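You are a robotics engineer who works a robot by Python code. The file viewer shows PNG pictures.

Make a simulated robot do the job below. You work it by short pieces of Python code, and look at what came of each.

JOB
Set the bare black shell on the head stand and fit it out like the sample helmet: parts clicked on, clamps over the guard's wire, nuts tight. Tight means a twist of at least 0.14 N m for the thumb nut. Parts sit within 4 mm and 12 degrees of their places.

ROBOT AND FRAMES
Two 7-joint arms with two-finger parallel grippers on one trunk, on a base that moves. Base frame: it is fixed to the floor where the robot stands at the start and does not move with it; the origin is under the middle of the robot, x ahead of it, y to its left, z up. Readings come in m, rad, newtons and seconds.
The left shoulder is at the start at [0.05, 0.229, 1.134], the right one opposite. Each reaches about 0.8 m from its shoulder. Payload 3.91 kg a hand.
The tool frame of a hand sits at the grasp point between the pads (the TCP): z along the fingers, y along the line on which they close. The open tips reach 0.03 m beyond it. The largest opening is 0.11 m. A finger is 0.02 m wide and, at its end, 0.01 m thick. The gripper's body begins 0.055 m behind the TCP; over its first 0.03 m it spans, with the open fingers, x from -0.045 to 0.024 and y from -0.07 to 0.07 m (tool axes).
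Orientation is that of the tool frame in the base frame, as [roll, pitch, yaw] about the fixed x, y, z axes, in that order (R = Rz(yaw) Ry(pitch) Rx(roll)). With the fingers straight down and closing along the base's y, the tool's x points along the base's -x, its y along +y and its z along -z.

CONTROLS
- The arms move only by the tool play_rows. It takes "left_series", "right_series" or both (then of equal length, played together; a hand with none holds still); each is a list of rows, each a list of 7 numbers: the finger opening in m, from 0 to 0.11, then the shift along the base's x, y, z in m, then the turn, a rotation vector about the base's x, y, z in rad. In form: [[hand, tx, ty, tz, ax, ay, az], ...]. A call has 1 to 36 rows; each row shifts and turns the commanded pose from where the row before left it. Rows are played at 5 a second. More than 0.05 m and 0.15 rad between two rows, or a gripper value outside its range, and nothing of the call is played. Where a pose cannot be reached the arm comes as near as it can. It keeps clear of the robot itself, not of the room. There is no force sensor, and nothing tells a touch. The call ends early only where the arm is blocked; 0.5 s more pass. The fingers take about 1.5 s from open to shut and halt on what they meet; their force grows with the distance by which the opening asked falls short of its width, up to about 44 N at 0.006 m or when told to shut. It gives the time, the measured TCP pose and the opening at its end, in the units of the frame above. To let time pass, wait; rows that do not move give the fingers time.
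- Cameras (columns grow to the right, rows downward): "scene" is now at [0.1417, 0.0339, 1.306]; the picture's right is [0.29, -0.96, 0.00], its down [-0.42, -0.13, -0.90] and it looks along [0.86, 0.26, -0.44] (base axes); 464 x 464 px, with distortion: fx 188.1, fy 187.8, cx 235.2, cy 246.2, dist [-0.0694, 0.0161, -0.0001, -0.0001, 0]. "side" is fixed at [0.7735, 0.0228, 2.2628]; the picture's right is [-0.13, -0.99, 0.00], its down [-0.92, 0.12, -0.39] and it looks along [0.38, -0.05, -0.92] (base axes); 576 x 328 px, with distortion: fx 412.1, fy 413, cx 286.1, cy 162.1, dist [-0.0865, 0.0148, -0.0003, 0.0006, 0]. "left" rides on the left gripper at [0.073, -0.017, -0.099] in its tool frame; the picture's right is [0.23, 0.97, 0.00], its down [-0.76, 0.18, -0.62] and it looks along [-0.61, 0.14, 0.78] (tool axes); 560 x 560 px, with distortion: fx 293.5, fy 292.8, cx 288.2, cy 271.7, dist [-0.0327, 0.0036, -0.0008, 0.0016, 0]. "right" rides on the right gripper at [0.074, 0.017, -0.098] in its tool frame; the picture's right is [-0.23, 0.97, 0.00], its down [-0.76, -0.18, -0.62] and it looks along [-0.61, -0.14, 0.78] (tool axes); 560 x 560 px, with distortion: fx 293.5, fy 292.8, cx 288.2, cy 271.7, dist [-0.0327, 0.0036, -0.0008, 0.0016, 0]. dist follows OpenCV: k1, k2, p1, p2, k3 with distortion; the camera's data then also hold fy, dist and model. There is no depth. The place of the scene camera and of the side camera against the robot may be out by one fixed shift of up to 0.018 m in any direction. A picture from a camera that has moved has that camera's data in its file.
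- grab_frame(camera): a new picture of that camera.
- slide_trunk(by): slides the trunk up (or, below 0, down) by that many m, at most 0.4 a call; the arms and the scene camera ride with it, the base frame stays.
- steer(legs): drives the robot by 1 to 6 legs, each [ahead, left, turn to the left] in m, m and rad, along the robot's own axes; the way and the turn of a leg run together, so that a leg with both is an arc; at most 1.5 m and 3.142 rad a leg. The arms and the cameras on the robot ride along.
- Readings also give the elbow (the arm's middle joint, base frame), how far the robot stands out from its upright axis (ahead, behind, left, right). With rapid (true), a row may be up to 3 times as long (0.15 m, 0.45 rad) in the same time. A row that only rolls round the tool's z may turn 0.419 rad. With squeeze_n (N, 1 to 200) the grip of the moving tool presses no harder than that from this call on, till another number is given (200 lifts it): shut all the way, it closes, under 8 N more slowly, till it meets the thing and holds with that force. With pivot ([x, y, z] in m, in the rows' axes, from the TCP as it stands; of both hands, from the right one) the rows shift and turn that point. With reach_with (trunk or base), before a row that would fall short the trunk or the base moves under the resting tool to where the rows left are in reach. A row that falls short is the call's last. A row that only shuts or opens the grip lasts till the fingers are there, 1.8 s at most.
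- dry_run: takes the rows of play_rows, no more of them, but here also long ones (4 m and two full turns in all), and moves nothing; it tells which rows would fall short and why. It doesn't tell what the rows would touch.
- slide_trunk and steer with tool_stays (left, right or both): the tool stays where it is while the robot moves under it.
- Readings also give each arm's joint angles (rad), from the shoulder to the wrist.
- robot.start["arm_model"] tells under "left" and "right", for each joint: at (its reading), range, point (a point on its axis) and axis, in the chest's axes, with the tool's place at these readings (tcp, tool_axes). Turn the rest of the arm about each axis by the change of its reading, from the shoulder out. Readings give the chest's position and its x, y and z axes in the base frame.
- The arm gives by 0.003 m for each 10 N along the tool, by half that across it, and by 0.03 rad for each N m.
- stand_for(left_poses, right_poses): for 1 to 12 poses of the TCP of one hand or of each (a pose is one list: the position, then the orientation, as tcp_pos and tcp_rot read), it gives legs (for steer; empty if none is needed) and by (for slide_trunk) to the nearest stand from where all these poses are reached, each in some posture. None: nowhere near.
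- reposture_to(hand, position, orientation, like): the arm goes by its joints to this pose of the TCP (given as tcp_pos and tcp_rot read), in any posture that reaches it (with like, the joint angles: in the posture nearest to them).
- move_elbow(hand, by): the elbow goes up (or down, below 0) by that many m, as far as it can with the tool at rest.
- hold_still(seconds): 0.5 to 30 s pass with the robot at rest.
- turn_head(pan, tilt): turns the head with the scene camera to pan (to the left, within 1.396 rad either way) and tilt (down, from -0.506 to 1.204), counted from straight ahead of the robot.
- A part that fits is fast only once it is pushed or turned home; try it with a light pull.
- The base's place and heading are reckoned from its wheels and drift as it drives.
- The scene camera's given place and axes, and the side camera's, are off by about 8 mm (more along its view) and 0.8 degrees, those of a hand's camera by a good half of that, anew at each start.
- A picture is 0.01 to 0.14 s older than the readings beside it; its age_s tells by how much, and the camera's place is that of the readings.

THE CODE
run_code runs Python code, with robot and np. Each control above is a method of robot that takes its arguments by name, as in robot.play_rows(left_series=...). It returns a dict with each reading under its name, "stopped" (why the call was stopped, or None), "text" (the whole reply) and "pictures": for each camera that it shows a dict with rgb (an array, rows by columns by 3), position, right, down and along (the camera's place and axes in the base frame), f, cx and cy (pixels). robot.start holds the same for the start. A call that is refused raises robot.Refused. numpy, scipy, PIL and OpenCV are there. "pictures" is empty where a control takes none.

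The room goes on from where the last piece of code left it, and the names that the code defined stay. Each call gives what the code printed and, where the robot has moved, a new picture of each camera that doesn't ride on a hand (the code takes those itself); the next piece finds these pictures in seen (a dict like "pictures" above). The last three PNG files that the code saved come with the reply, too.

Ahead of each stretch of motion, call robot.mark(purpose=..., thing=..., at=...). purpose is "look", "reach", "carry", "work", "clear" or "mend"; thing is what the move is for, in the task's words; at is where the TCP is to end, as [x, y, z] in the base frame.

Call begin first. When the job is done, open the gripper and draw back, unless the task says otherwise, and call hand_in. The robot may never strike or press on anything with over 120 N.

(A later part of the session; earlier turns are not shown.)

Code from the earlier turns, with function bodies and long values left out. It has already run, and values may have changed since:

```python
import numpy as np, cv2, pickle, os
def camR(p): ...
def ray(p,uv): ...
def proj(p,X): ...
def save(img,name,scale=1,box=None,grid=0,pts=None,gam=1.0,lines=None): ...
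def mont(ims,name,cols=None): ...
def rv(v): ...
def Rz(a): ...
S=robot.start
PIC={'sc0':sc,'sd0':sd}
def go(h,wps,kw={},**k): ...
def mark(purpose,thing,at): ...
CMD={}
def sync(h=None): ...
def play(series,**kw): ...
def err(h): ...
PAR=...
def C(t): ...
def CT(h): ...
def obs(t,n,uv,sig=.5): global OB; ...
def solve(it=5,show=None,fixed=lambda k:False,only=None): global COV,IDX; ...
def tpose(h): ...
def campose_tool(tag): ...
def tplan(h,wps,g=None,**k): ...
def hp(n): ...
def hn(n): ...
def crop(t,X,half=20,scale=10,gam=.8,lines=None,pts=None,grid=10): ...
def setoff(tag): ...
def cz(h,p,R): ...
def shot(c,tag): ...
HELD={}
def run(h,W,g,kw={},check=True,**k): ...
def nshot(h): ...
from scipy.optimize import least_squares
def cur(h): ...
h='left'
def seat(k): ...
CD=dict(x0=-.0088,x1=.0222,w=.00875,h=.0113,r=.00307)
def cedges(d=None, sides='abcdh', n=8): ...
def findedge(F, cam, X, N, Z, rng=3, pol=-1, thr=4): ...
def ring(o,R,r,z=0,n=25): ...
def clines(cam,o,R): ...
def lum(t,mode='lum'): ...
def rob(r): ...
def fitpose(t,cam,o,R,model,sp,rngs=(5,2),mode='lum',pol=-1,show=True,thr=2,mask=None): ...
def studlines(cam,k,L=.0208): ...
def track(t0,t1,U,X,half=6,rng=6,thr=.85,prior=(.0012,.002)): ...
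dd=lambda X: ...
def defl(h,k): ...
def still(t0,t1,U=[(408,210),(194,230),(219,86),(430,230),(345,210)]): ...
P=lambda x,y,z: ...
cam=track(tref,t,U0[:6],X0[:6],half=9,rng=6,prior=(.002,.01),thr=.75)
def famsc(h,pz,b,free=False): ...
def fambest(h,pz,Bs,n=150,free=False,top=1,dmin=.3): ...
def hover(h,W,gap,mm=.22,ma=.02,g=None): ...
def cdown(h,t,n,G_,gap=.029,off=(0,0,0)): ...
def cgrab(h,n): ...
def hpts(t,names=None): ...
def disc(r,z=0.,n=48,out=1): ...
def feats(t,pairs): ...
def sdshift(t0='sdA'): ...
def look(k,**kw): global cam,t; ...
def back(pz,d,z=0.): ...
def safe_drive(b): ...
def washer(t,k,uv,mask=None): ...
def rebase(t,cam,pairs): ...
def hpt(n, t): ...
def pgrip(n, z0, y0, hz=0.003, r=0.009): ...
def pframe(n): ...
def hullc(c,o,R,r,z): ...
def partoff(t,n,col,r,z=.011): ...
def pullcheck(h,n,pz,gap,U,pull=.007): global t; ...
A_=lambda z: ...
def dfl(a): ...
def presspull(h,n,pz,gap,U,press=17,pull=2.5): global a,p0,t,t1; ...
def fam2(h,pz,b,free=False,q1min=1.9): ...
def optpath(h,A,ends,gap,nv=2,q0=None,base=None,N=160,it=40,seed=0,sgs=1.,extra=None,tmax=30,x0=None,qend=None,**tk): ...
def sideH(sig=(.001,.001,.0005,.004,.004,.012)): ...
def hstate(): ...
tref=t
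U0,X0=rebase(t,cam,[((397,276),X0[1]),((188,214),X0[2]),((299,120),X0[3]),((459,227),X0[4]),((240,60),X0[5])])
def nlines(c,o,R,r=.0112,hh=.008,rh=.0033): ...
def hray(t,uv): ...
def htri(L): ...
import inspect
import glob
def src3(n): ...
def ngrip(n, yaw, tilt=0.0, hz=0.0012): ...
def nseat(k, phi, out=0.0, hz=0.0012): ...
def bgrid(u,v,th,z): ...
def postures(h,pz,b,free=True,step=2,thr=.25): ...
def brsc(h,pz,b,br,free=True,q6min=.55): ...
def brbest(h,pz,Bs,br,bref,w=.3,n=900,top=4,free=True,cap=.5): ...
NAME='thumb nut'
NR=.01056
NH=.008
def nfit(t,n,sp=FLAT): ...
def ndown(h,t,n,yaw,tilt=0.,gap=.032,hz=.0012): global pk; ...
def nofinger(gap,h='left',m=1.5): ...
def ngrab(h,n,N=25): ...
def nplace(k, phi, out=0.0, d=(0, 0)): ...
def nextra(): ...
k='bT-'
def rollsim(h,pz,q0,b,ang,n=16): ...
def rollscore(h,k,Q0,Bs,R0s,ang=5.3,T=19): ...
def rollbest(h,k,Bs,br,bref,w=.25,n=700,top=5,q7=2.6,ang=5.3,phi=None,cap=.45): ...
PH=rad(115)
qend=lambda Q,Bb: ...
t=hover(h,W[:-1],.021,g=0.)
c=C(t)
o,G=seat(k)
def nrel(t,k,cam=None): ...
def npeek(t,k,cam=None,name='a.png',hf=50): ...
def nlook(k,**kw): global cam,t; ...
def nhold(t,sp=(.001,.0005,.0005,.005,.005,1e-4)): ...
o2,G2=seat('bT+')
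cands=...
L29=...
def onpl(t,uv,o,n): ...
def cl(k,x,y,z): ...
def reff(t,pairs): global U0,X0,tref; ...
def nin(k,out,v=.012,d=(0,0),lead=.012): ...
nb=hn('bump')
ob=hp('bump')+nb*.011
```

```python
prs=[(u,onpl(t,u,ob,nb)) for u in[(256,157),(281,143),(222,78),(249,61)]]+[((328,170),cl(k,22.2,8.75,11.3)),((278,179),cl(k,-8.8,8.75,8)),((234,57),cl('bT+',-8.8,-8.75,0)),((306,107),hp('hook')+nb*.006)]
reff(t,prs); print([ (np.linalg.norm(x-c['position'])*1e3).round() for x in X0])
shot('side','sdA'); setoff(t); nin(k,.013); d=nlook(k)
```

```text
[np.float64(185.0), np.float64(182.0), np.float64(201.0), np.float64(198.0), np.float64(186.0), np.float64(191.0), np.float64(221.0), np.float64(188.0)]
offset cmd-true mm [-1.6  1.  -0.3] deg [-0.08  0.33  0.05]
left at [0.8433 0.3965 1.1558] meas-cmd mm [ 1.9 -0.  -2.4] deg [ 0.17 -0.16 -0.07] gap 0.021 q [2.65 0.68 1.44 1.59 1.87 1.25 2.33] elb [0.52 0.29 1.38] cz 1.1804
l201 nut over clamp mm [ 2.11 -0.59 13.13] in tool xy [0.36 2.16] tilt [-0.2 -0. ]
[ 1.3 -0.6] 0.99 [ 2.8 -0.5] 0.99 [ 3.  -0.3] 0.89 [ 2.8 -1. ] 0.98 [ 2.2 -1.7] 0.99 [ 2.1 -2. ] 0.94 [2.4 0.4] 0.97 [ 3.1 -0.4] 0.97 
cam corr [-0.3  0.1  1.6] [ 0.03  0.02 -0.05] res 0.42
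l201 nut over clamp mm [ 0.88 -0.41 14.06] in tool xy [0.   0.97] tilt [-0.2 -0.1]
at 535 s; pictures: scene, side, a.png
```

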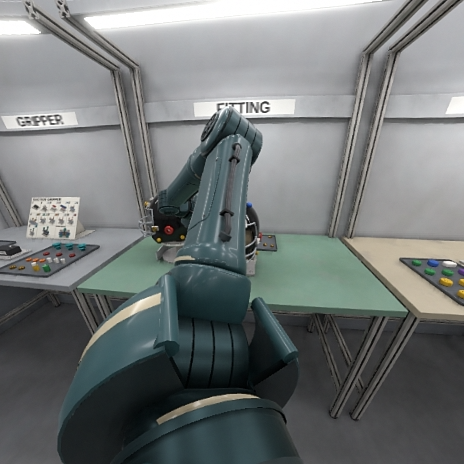

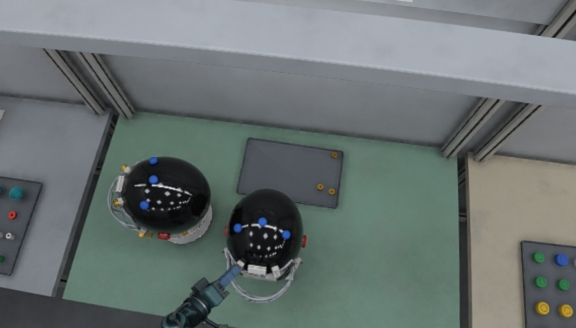

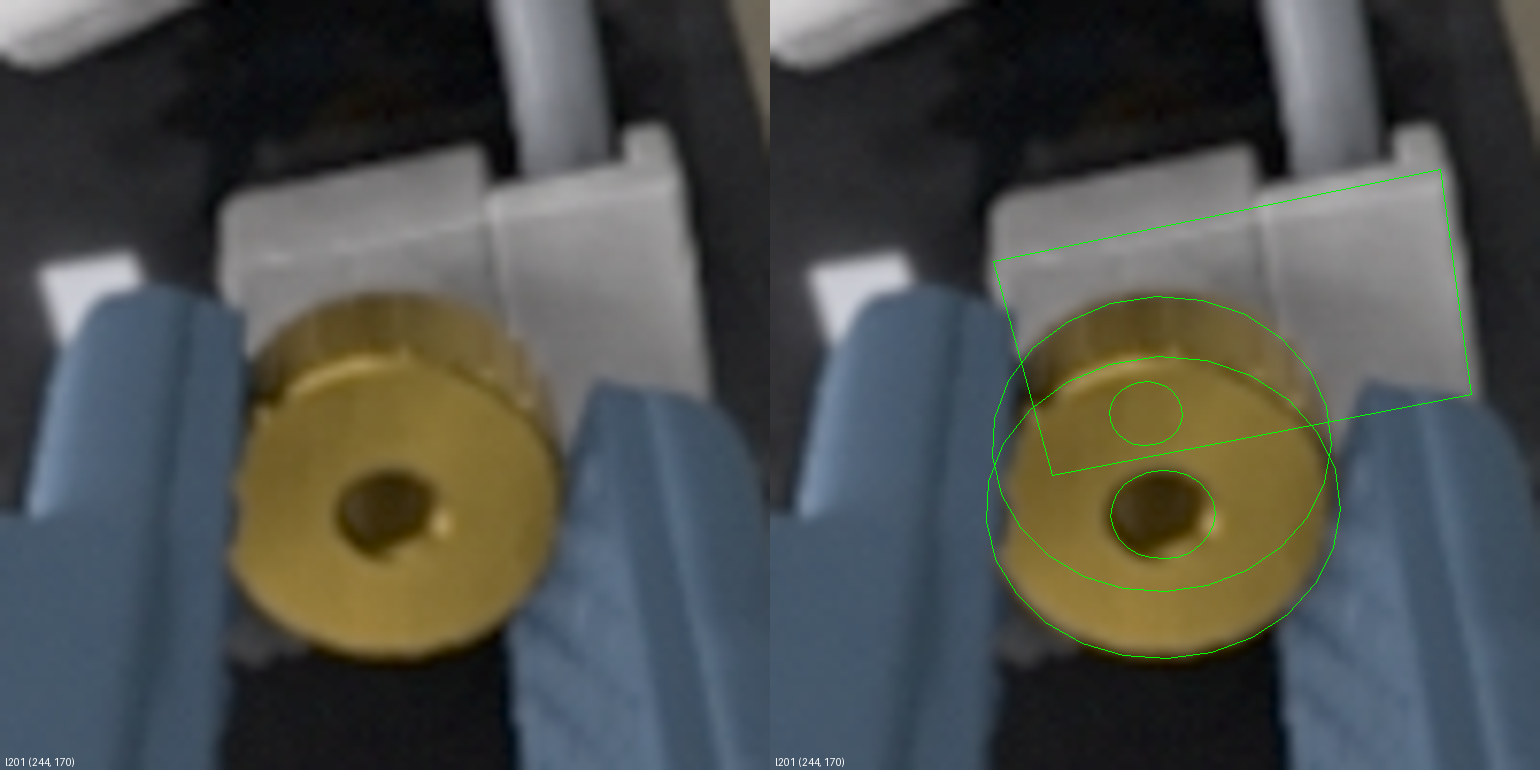

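```python
L29+='''
def nmove(k,ds,v=.004,g=0.):
    o,G=seat(k); p,R=tpose(h); run(h,[(p,R)]+[(p+G@np.array(d,float)*1e-3,R) for d in ds],g,v=v)
'''
exec(L29)
nmove(k,[(-.9,.4,-2),(-.9,.4,-7)],v=.003); d=nlook(k); sdshift(); defl(h,k)
```

```text
left at [0.846  0.3924 1.1553] meas-cmd mm [-0.9 -0.3 -0.5] deg [ 0.17 -0.16 -0.07] gap 0.021 q [2.64 0.69 1.46 1.58 1.87 1.23 2.33] elb [0.53 0.28 1.38] cz 1.1804
l202 nut over clamp mm [0.64 0.63 7.93] in tool xy [0.84 0.32] tilt [-0.2 -0. ]
[-1.1 -0.8] 1.00 [ 0.8 -1.5] 0.99 [ 0.2 -1.1] 0.86 [ 0.1 -2.2] 0.98 [ 0.9 -2.8] 0.97 [ 0.8 -4.7] 0.88 [-0.  -0.5] 0.94 [ 1.2 -1.2] 0.96 
cam corr [0.7 0.6 0.5] [ 0.18  0.03 -0.18] res 0.45
l202 nut over clamp mm [0.05 0.03 7.76] in tool xy [0.05 0.03] tilt [-0.3 -0.1]
shell in side view mm [[-0.2, 0.0], [-0.1, -0.1], [-0.3, -0.1]]
measured - commanded in seat frame mm [0.7 0.7 0.3]
at 536 s; pictures: scene, side, a.png
```

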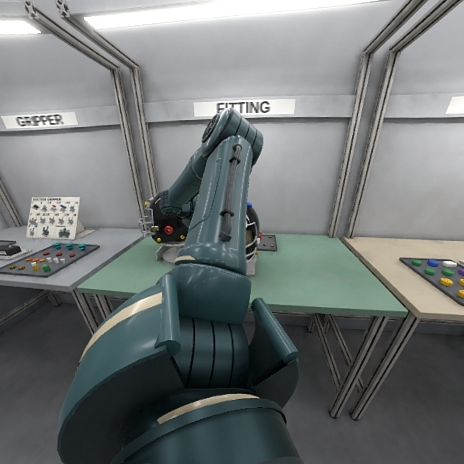

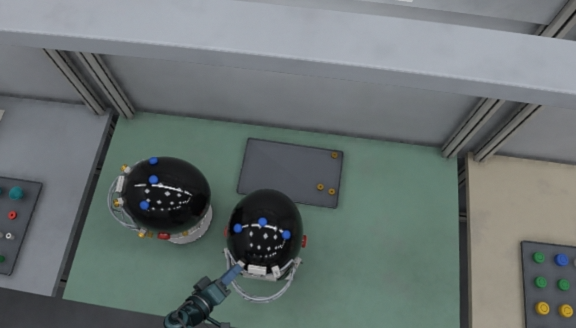

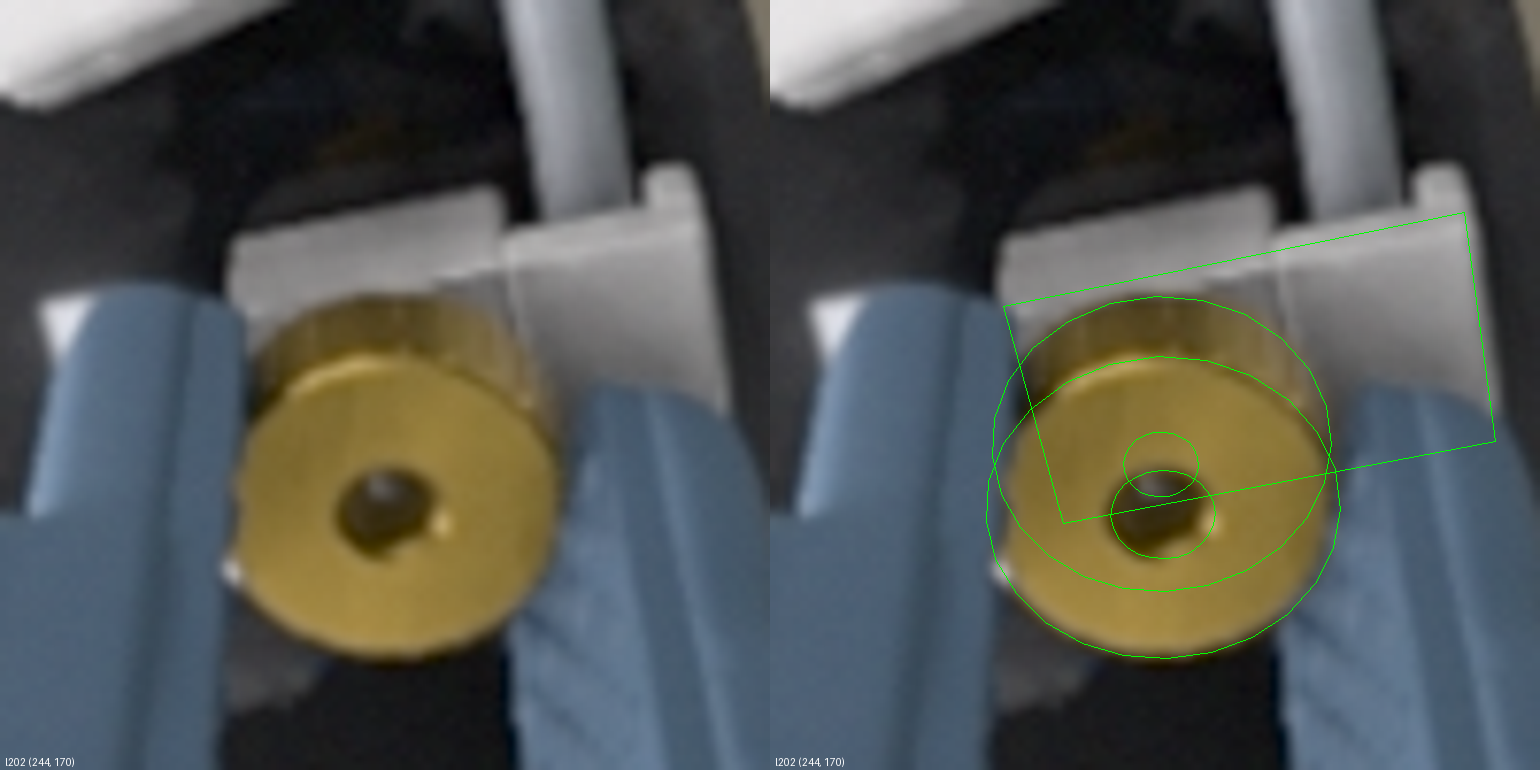

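```python
t_a=t; nmove(k,[(0,0,-2.5)],v=.002); d=nlook(k); sdshift(); defl(h,k)
print(still(t_a,t,U=[(515,170),(380,110),(420,340)]))
```

```text
left at [0.8477 0.3928 1.1567] meas-cmd mm [-1.   1.3  2.1] deg [ 0.17 -0.16 -0.18] gap 0.021 q [2.64 0.69 1.46 1.57 1.87 1.23 2.34] elb [0.52 0.28 1.38] cz 1.1804
l203 nut over clamp mm [-0.5  -0.43  7.29] in tool xy [-0.61 -0.27] tilt [-0.2 -0.1]
[-2.5  1.1] 1.00 [-1.   0.6] 0.99 [-1.   1.5] 0.88 [-1.   0.8] 0.98 [-1.2 -0.7] 0.97 [-0.8 -3.5] 0.88 [-1.1  2.1] 0.93 [-0.7  1.3] 0.96 
cam corr [-0.9  0.2  0.1] [ 0.19  0.09 -0.12] res 0.62
l203 nut over clamp mm [ 0.   -0.04  7.98] in tool xy [-0.03  0.02] tilt [-0.3 -0.2]
shell in side view mm [[0.2, -0.1], [0.1, -0.1], [0.1, 0.1]]
measured - commanded in seat frame mm [-1.1 -0.5  2.4]
features vs seated px [[0.1, 0.1], [0.3, -0.1], [0.1, 0.0]]
None
at 537 s; pictures: scene, side, a.png
```

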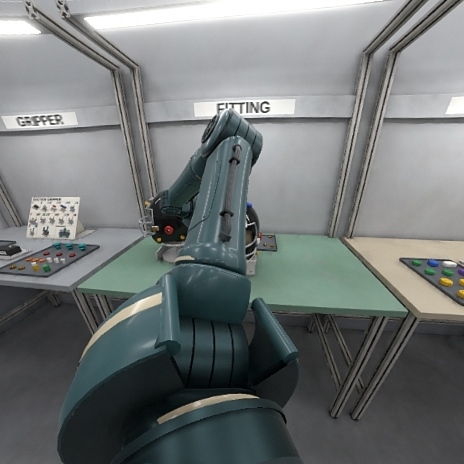

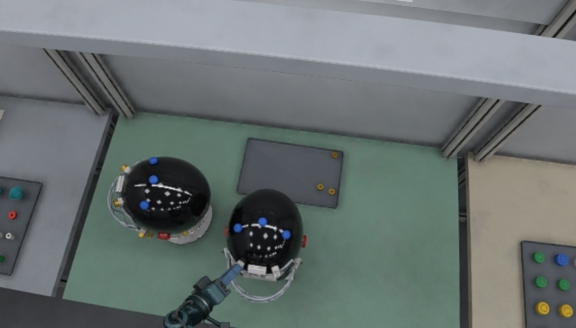

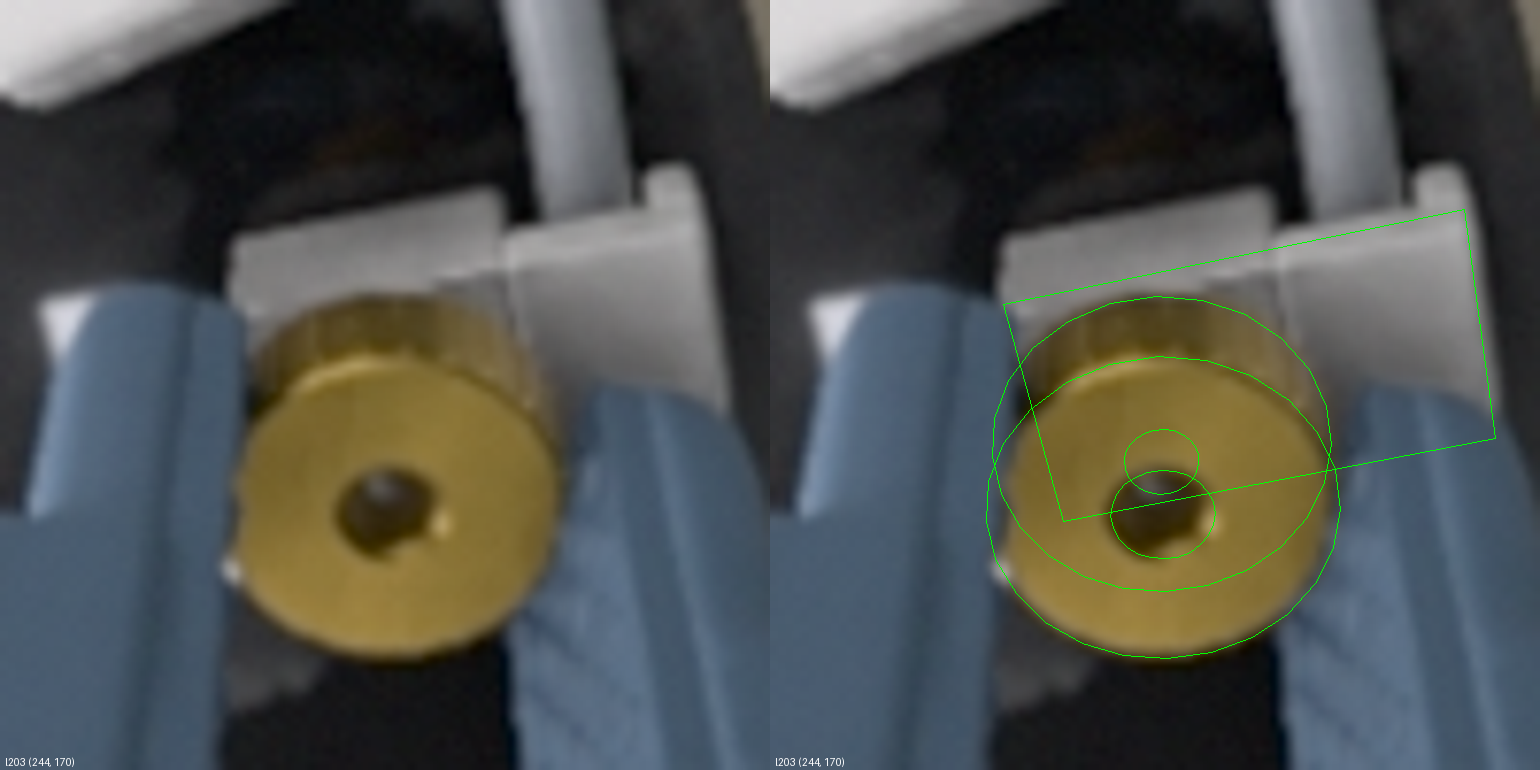

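```python
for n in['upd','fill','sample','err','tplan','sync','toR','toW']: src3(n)
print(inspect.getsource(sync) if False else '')
p,R=CMD[h]; z=R[:,2]
rows=[[0.,0,0,0,*(z*.4)] for i in range(12)]
for kw in({},{'pivot':[float(x) for x in R@HELD[h][0]]}):
    try: print(robot.dry_run(left_series=rows,**kw)['text'][:600])
    except Exception as e: print('ERR',e)
print(list(S.keys()))
```

```text
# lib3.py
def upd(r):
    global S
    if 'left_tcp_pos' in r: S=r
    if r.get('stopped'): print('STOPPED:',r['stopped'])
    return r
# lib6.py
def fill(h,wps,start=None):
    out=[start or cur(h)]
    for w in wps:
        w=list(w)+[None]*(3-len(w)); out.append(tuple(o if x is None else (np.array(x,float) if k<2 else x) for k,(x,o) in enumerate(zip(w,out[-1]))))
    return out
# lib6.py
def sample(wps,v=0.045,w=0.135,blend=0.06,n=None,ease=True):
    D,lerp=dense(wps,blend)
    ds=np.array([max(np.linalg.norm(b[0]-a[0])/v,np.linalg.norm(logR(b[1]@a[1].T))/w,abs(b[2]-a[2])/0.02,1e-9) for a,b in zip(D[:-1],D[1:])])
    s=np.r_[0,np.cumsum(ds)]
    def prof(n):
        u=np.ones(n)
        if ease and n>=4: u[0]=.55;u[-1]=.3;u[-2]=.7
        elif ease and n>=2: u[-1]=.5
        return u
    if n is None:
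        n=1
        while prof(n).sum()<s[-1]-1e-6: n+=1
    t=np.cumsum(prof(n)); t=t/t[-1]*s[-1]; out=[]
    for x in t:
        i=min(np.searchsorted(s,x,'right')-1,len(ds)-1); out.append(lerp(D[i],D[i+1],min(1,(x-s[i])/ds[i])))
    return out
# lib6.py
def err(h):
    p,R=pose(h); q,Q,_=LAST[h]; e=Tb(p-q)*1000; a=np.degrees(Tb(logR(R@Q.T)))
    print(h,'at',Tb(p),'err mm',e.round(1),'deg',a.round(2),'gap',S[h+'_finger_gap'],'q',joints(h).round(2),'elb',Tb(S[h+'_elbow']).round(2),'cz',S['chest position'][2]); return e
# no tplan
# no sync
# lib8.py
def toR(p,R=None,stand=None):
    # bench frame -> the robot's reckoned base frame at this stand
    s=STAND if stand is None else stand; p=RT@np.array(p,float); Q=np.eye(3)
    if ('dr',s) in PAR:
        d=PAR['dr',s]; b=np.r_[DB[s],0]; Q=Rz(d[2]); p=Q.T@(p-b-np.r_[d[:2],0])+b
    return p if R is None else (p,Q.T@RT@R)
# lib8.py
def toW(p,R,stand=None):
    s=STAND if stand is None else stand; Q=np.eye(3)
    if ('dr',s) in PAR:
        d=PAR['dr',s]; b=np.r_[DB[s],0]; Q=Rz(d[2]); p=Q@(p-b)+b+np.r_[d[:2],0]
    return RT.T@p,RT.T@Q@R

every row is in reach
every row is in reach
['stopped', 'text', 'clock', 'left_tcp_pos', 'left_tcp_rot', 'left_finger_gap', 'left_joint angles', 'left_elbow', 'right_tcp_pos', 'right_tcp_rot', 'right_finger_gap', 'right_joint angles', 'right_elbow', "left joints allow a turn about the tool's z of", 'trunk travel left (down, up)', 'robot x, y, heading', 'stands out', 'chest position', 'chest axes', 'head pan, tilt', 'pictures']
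at 537 s; pictures: scene, side
```

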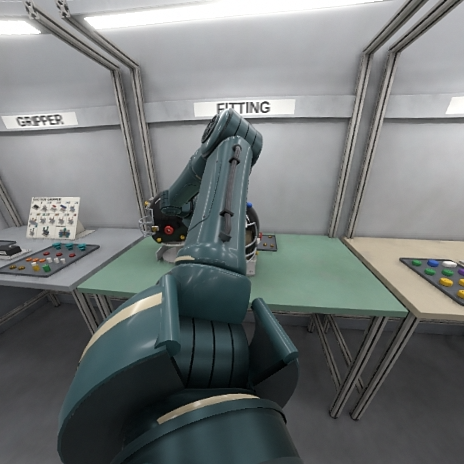

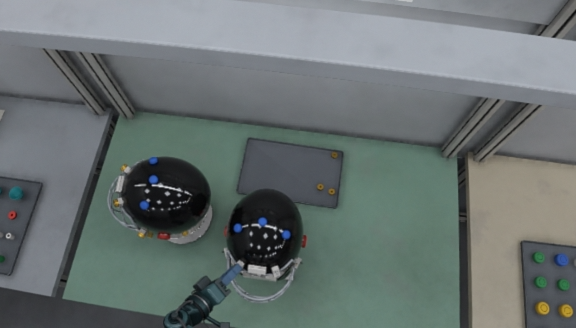

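```python
print(S['text'][:2500]); print(S["left joints allow a turn about the tool's z of"])
import dis
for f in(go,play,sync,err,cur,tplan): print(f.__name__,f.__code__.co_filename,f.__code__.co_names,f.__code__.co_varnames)
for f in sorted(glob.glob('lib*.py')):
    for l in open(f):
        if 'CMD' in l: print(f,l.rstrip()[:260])
```

```text
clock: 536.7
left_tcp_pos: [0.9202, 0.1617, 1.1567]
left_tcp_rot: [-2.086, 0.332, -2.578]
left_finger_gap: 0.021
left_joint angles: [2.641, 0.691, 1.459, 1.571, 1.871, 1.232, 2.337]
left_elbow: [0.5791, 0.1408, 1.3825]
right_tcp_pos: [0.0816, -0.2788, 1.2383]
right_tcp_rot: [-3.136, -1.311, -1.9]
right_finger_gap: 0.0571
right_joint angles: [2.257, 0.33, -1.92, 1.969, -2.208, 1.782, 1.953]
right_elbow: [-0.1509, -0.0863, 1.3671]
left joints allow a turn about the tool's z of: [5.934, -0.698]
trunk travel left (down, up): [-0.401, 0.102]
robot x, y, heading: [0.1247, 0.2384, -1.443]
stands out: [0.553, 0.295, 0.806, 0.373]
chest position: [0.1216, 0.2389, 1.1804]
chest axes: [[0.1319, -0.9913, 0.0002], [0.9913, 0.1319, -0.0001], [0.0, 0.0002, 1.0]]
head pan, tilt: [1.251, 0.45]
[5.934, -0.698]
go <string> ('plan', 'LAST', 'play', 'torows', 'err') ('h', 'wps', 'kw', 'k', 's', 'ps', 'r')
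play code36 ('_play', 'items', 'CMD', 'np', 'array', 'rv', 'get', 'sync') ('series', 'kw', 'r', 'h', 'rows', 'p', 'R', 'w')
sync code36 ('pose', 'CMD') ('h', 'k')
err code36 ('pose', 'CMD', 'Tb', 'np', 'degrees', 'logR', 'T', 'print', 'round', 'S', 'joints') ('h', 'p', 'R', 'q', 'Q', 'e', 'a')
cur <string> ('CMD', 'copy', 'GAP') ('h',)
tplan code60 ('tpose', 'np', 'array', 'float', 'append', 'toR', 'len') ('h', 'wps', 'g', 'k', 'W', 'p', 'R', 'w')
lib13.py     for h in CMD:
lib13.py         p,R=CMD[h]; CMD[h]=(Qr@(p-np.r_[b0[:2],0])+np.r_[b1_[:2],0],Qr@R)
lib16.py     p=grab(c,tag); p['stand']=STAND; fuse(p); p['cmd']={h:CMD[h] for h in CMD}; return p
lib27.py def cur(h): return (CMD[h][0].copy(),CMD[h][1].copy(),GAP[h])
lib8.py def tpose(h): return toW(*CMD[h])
at 537 s; pictures: none, as the robot has not moved
```

```python
L29+='''
def screw(ang,feed=0.,g=0.,c=None,step=.145,**kw):
    # turn about the tool's z through the point c (tool axes), feeding along it
    p,R=CMD[h]; z=R[:,2]; c=np.zeros(3) if c is None else np.array(c)*[1,1,0]; n=int(np.ceil(abs(ang)/step)); a=np.linspace(0,ang,n+1)
    Ps=[p+R@c-rv(z*x)@R@c+z*feed*x/ang for x in a]; rows=[[g,*map(float,Ps[i+1]-Ps[i]),*map(float,z*(a[i+1]-a[i]))] for i in range(n)]
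    r=play({h:rows},**kw); err(h); return r
'''
exec(L29)
mark('work',NAME,CMD[h][0]); PS0=tpose(h)
screw(5.05,.0006,c=HELD[h][0]); t=nshot(h); nrel(t,k); sdshift(); defl(h,k); npeek(t,k); print(S["left joints allow a turn about the tool's z of"])
```

```text
left at [0.8483 0.3928 1.1532] meas-cmd mm [-0.4  1.5 -0.3] deg [ 0.11 -0.09  0.16] gap 0.021 q [ 1.91  0.78  1.38  1.57  2.4   1.7  -2.41] elb [0.58 0.21 1.25] cz 1.1799
l204 nut over clamp mm [ 0.28 -1.28  5.81] in tool xy [-1.09 -0.73] tilt [-0.3  0.2]
shell in side view mm [[0.6, -0.3], [0.7, -0.1], [0.5, -0.3]]
measured - commanded in seat frame mm [ 0.7 -1.1  0.8]
[0.873, -5.76]
at 544 s; pictures: scene, side, a.png
```

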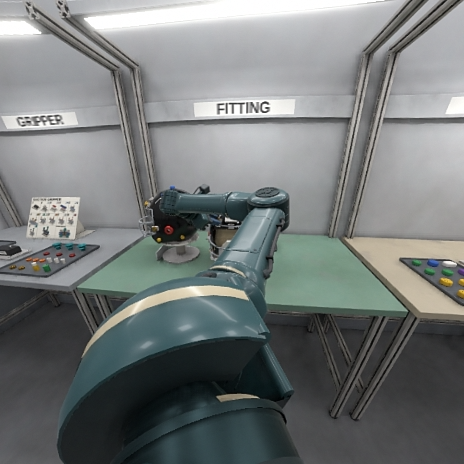

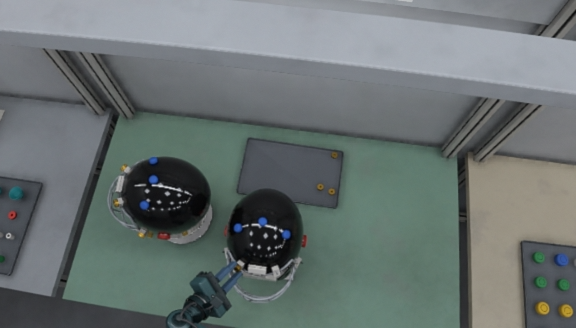

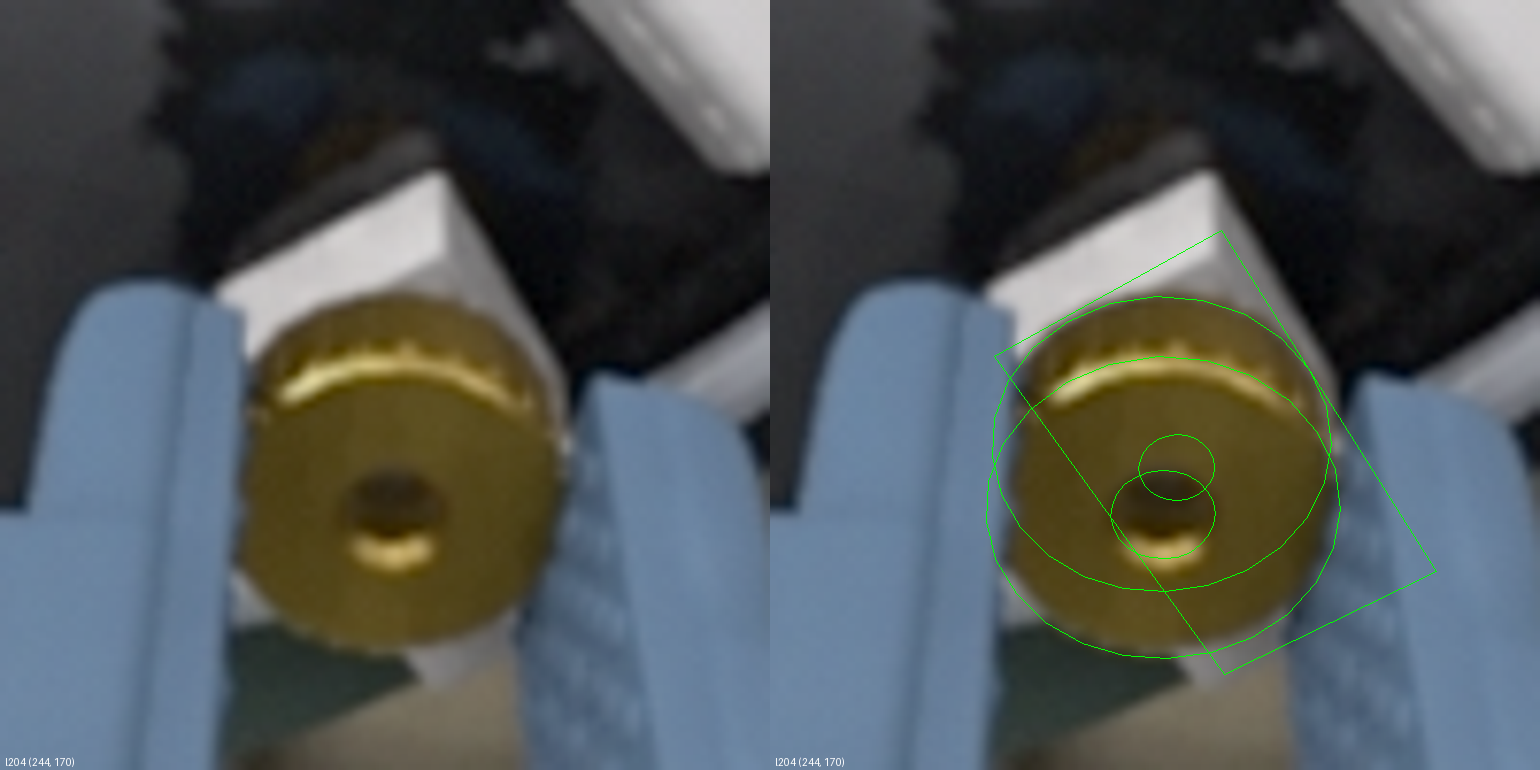

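```python
save(PIC[t],'b.png',2,gam=.7,grid=40,pts=[proj(C(t),x) for x in X0]+[proj(C(t),hp(n)) for n in['bTt+','bSt-','bSt+']])
o,G=seat(k); p,R=campose_tool(t); c_=C(t)
def camon(t,k,out):
    # the camera, if the held nut is on the axis at this height
    p,R=campose_tool(t); o,G=seat(k); d=o+G[:,2]*(.0113+out*1e-3)-(p+R@HELD[h][0]); c=dict(C(t)); c['position']=c['position']+d; return c
for out in(8,7,6,5): cc=camon(t,k,out); print(out,[proj(cc,x).round(1) for x in(cl(k,-8.8,8.75,11.3),cl(k,-8.8,8.75,0),cl(k,22.2,-8.75,11.3),X0[0])])
mont([crop(t,(301,198),14,18,.7,grid=5),crop(t,(340,188),14,18,.7,grid=5),crop(t,(300,256),14,18,.7,grid=5)],'a.png')
```

```text
8 [array([300.1, 199.2]), array([299.5, 190. ]), array([300.8, 256.2]), array([321. , 165.7])]
7 [array([300.2, 200.1]), array([299.5, 190.8]), array([300.9, 257.2]), array([321.2, 166.4])]
6 [array([300.2, 201. ]), array([299.6, 191.5]), array([300.9, 258.2]), array([321.4, 167.1])]
5 [array([300.3, 201.8]), array([299.7, 192.3]), array([301. , 259.3]), array([321.5, 167.9])]
at 544 s; pictures: b.png, a.png
```

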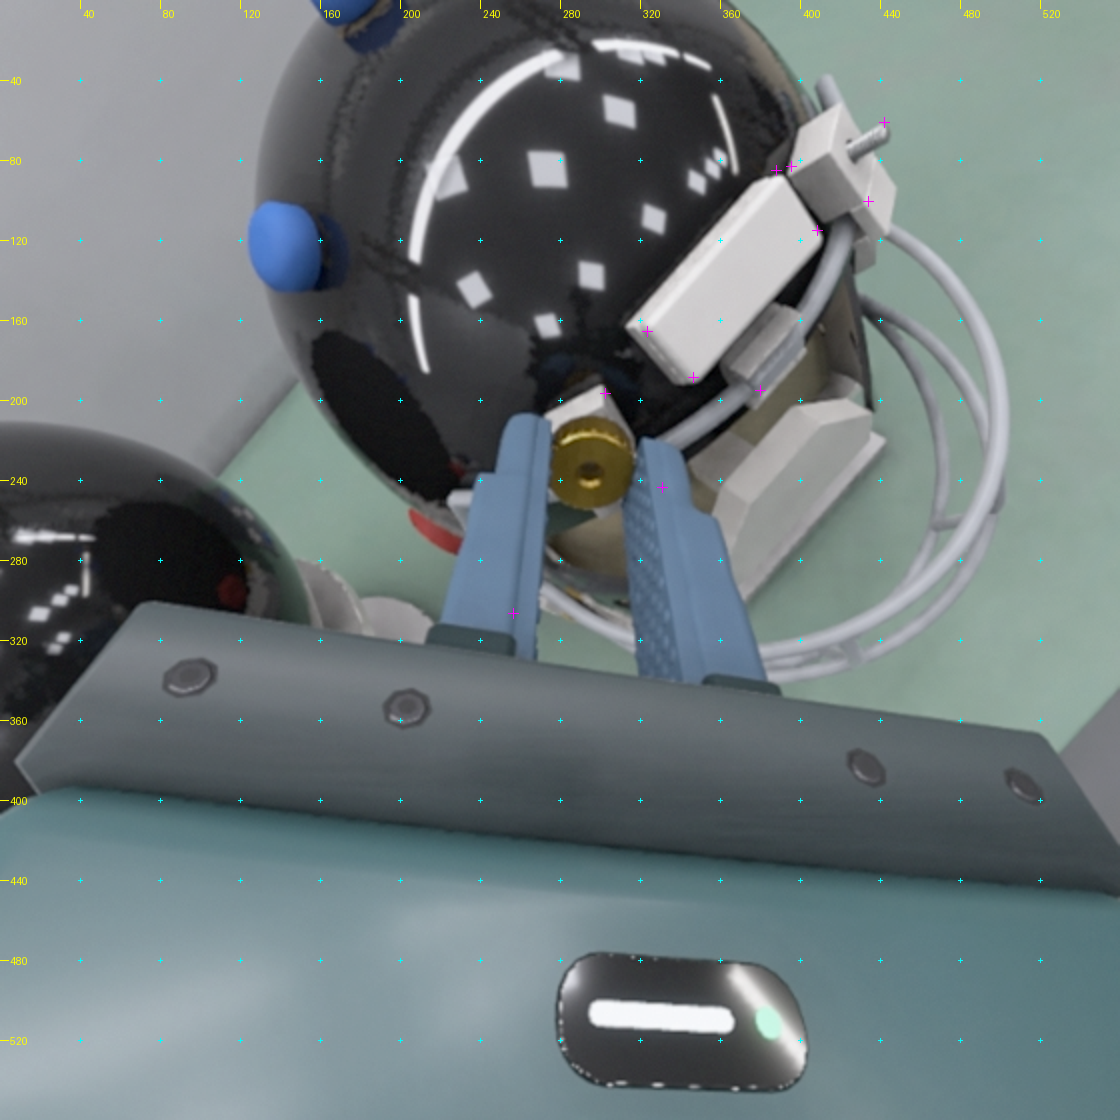

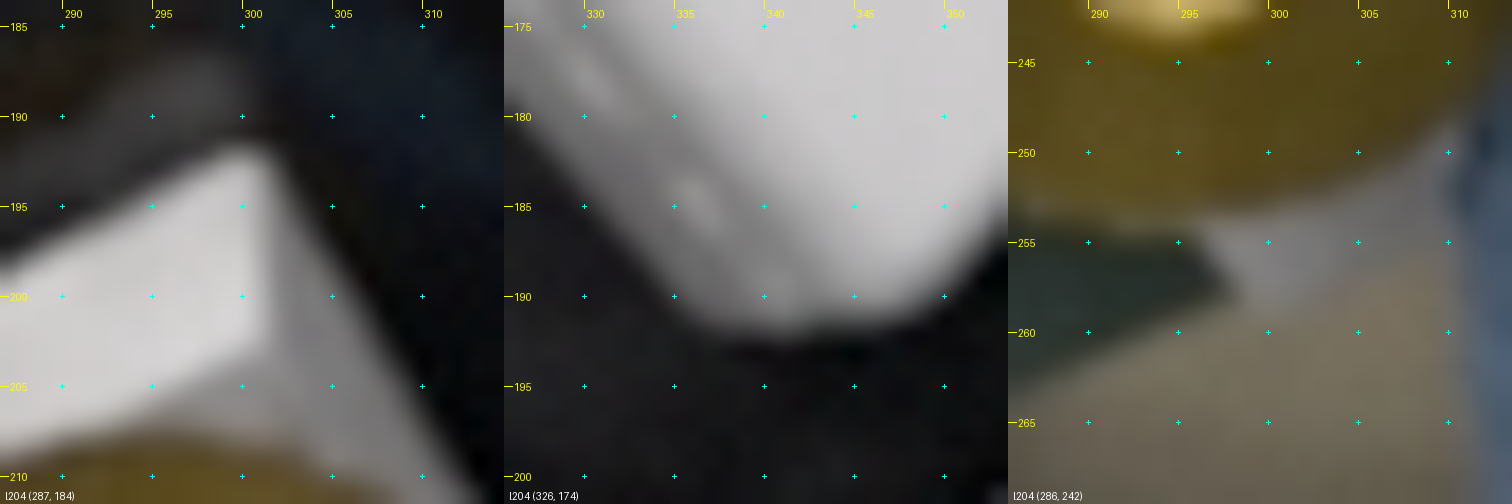

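```python
L29+='''
def rollrows(ang,g,feed=0.,shift=np.zeros(3)):
    z=CMD[h][1][:,2]; n=int(np.ceil(abs(ang)/.415+.9)); w=np.ones(n); w[0]=.6; w[-1]=.5; w/=w.sum()
    return [[g,*map(float,(z*feed+shift)*x),*map(float,z*ang*x)] for x in w]
'''
exec(L29)
GOP=.030
p,R=CMD[h]; sh=R@np.array([.00085,0,0])
try:
    r=play({h:[[GOP,0,0,0,0,0,0]]+rollrows(-5.2,GOP,0,sh)})
except robot.Refused as e:
    print('refused',e)
err(h)
```

```text
left at [0.8495 0.3914 1.1529] meas-cmd mm [ 0.9  0.7 -1.2] deg [-0.38 -0.24  0.3 ] gap 0.0299 q [2.66 0.69 1.47 1.57 1.86 1.21 2.48] elb [0.52 0.29 1.38] cz 1.1801
at 548 s; pictures: scene, side
```

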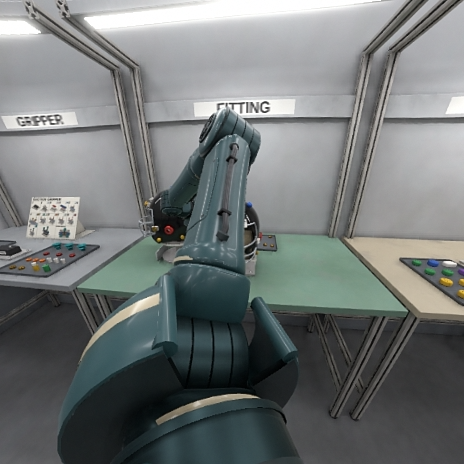

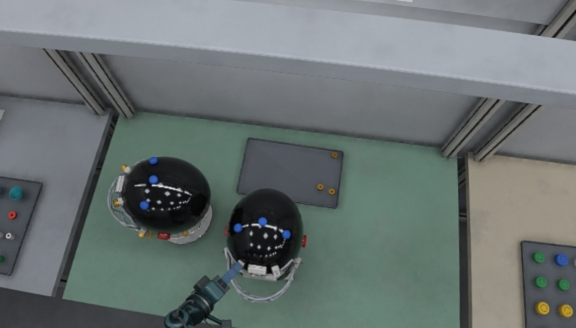

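```python
L29+='''
def nstate(k,out0,gap=None,show=True,**kw):
    # the nut sits on the stud: its height over the clamp, and its place in the tool
    global t,cam
    t=nshot(h); gap=S[h+'_finger_gap']; cam=track(tref,t,U0,X0,**{**dict(half=8,rng=6,prior=(.0015,.004),thr=.8),**kw}); o,G=seat(k)
    o1,G1,U=fitpose(t,cam,o+G[:,2]*(.0113+out0*1e-3),G,disc(NR,NH),[.0002,.0002,.003,1e-4,1e-4,1e-4],mode='yel2',pol=0,rngs=(3,1.5),mask=nofinger(gap))
    out=((o1-o)@G[:,2]-.0113)*1e3; c=CT(h)['position']+camR(CT(h))@camR(cam).T@(o1-cam['position']); print('nut over clamp %.2f mm; in tool'%out,(c*1e3).round(2))
    u=proj(cam,o1)+[0,-4]
    if show: mont([crop(t,u,50,7.7,.7,grid=0),crop(t,u,50,7.7,.7,lines=nlines(cam,o1,G1)+studlines(cam,k)[:1]+clines(cam,o,G)[:1],pts=U,grid=0)],'a.png')
    return out,c
'''
exec(L29)
out,cn=nstate(k,5.5); sdshift()
```

```text
[-1.5  0.8] 0.99 [-1.1 -1. ] 0.99 [-3.8  1.5] 0.81 [-3.4  0.7] 0.95 [-2.1 -2.5] 0.98 [-1.5 -2.5] 0.93 [4.5 3. ] 0.81 [-2.5  1.3] 0.91 
cam corr [-2.1  1.3  0.3] [ 0.49 -0.04 -0.39] res 1.17
l205 n 46/48 res 0.32 d mm [ 0.15 -0.06  2.69] deg [-0. -0.  0.] sd [0.04 0.15 0.22 0.01 0.01 0.01]
nut over clamp 8.19 mm; in tool [ 0.32 -1.21 29.56]
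shell in side view mm [[0.7, -0.4], [0.6, -0.3], [0.6, -0.3]]
at 548 s; pictures: a.png
```

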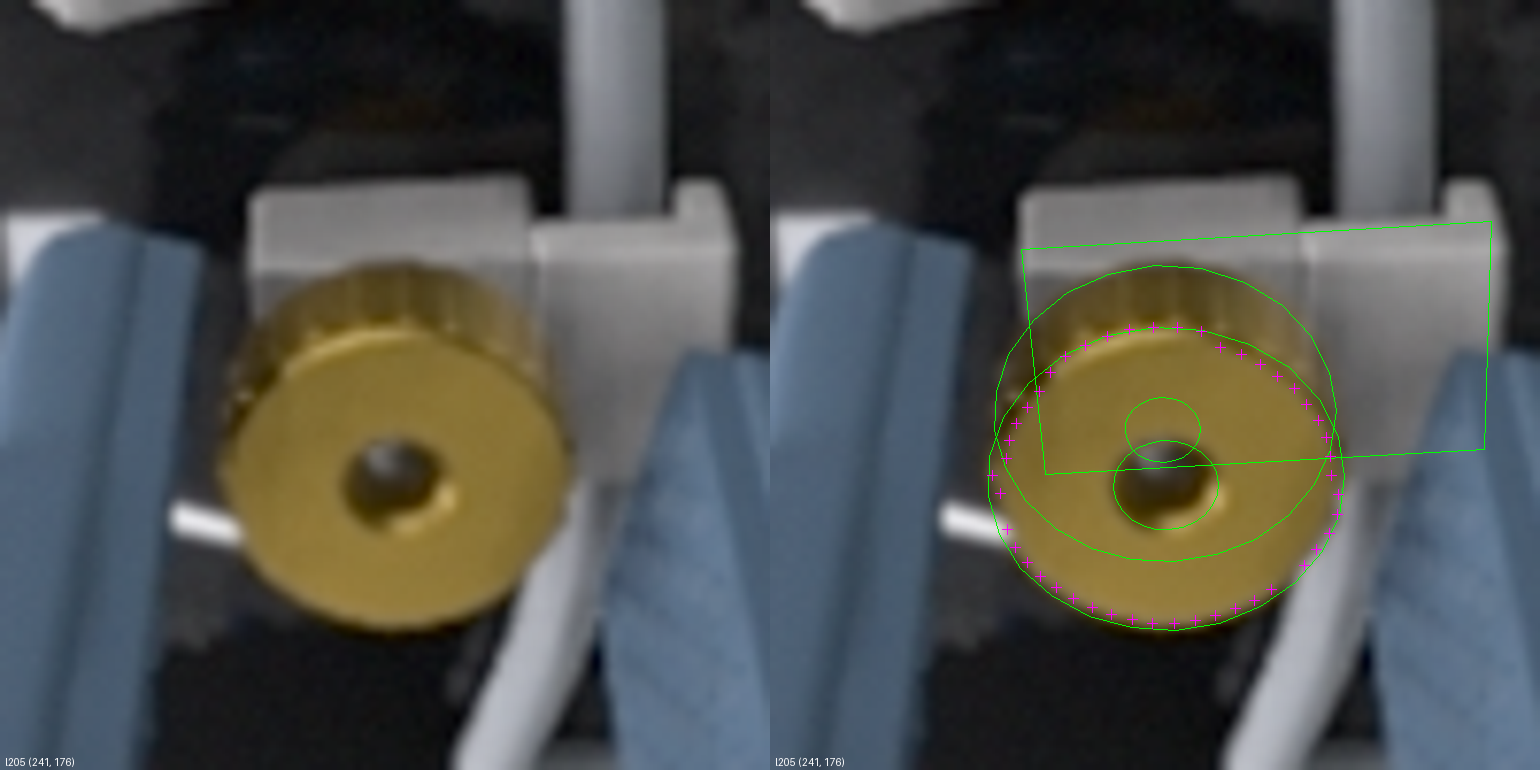

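```python
L29+='''
def cmodel(cam,o,G):
    # the clamp's edges: the top's four and the block's lower ones that face the camera
    P,N=cedges(sides='abcd'); Z=np.tile([0,0,1.],(len(P),1)); e=G.T@(cam['position']-o); d=CD; Pb=[];Nb=[];Zb=[]
    for s in(1,-1):
        if e[1]*s>.02: Pb+=[[x,s*d['w'],0] for x in np.linspace(-.007,.0055,12)]; Nb+=[[0,0,-1]]*12; Zb+=[[0,s,0]]*12
    if e[0]<-.02: Pb+=[[d['x0'],y,0] for y in np.linspace(-.007,.007,10)]; Nb+=[[0,0,-1]]*10; Zb+=[[-1,0,0]]*10
    return (np.r_[P,Pb],np.r_[N,Nb],np.r_[Z,Zb]) if Pb else (P,N,Z)
def nfull(t,k,out0,cam0=None,held=False,rngs=(3.5,1.5),show=True,name='a.png',sp=.002,quiet=False):
    # camera shift (tool axes), clamp's turn, nut's height, from the edges of both
    cam0=cam0 or C(t); o,G=seat(k); gap=PIC[t]['S'][h+'_finger_gap']; nf=nofinger(gap); Rt=camR(cam0)@camR(CT(h)).T; P,N,Z=cmodel(cam0,o,G); Pn,Nn=disc(NR,NH); FL=lum(t); FY=lum(t,'yel2'); x=np.zeros(5); x[4]=out0*1e-3
    def get(x):
        c=dict(cam0); c['position']=cam0['position']+Rt@x[:3]; return c,G@Rz(x[3]),o+G[:,2]*(.0113+x[4])
    tool=lambda c,X:CT(h)['position']+Rt.T@(X-c['position'])
    for rg in rngs:
        c,Gc,on=get(x); U,nn,ok=findedge(FL,c,o+P@Gc.T,N@Gc.T,Z@Gc.T,rg,0,1.5); ok&=nf(U)
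        hull=cv2.convexHull((np.r_[proj(c,ring(on,G,.0115,0)),proj(c,ring(on,G,.0115,NH))] if not held else np.vstack(nlines(CT(h),*HELD[h])[:2])).astype(np.float32)); ok&=np.array([cv2.pointPolygonTest(hull,(float(u[0]),float(u[1])),True)<-2 for u in U])
        V,mm,okn=findedge(FY,c,on+Pn@G.T,Nn@G.T,G[:,2],rg,0,2); okn&=nf(V)
        def f(x):
            c,Gc,on=get(x); r=[rob(((proj(c,o+P[ok]@Gc.T)-U[ok])*nn[ok]).sum(1)/.4),(x[:3]/sp),[x[3]/.04]]
            r+=[rob(((proj(c,on+Pn[okn]@G.T)-V[okn])*mm[okn]).sum(1)/.5),[(x[4]-out0*1e-3)/.005]] if not held else [(tool(c,on)-HELD[h][0])/np.array([.0002,.0002,.0002] if held==1 else [1,1,.0002])]
            return np.concatenate(r)
        s=least_squares(f,x,x_scale=[1e-3]*3+[.02,1e-3]); x=s.x
    c,Gc,on=get(x); ct=tool(c,on); sd=np.sqrt(np.diag(np.linalg.inv(s.jac.T@s.jac)))*1e3
    if not quiet: print(t,'n %d+%d'%(ok.sum(),okn.sum()),'cam shift',(x[:3]*1e3).round(1),'clamp turn %.1f'%np.degrees(x[3]),'nut over clamp %.2f +-%.2f'%(x[4]*1e3,sd[4]),'axis point in tool',(ct*1e3).round(2))
    if show:
        u=proj(c,on)+[0,-4]; mont([crop(t,u,50,7.7,.7,grid=0),crop(t,u,50,7.7,.7,lines=(nlines(CT(h),*HELD[h]) if held else nlines(c,on,G))+studlines(c,k)[:1]+clines(c,o,Gc)[:1],pts=U[ok] if held else np.r_[U[ok],V[okn]],grid=0)],name)
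    return x[4]*1e3,ct,c
'''
exec(L29)
nfull('l200',k,44,held=2,show=False); nfull('l201',k,14,held=2,show=False); nfull('l202',k,7,held=2,show=False)
nfull('l203',k,6.5,held=1,name='b.png'); nfull('l203',k,6.5,show=False); nfull('l204',k,5,held=1,show=False); out,cn,cam=nfull('l205',k,5.5)
```

```text
l200 n 58+17 cam shift [-0.6  0.3  1.7] clamp turn -0.2 nut over clamp 42.22 +-0.54 axis point in tool [ 1.87  0.18 31.2 ]
l201 n 31+27 cam shift [-0.5 -1.4  0.2] clamp turn 3.9 nut over clamp 12.87 +-1.69 axis point in tool [ 0.98 -0.74 31.2 ]
l202 n 19+19 cam shift [-0.3 -0.8 -0.1] clamp turn 0.2 nut over clamp 8.00 +-1.81 axis point in tool [ 0.27  0.45 31.2 ]
l203 n 24+25 cam shift [0.6 0.1 0.4] clamp turn 3.7 nut over clamp 6.90 +-0.51 axis point in tool [ 0.89  0.14 31.2 ]
l203 n 25+27 cam shift [-0.3  0.8  2.7] clamp turn 4.3 nut over clamp 5.87 +-0.32 axis point in tool [ 1.77 -0.52 29.92]
l204 n 24+25 cam shift [1.1 0.6 0.2] clamp turn -2.1 nut over clamp 5.58 +-0.47 axis point in tool [ 0.87  0.15 31.2 ]
l205 n 20+46 cam shift [0.4 0.4 0.8] clamp turn 0.6 nut over clamp 5.26 +-0.23 axis point in tool [ 0.34 -1.21 29.58]
at 548 s; pictures: b.png, a.png
```

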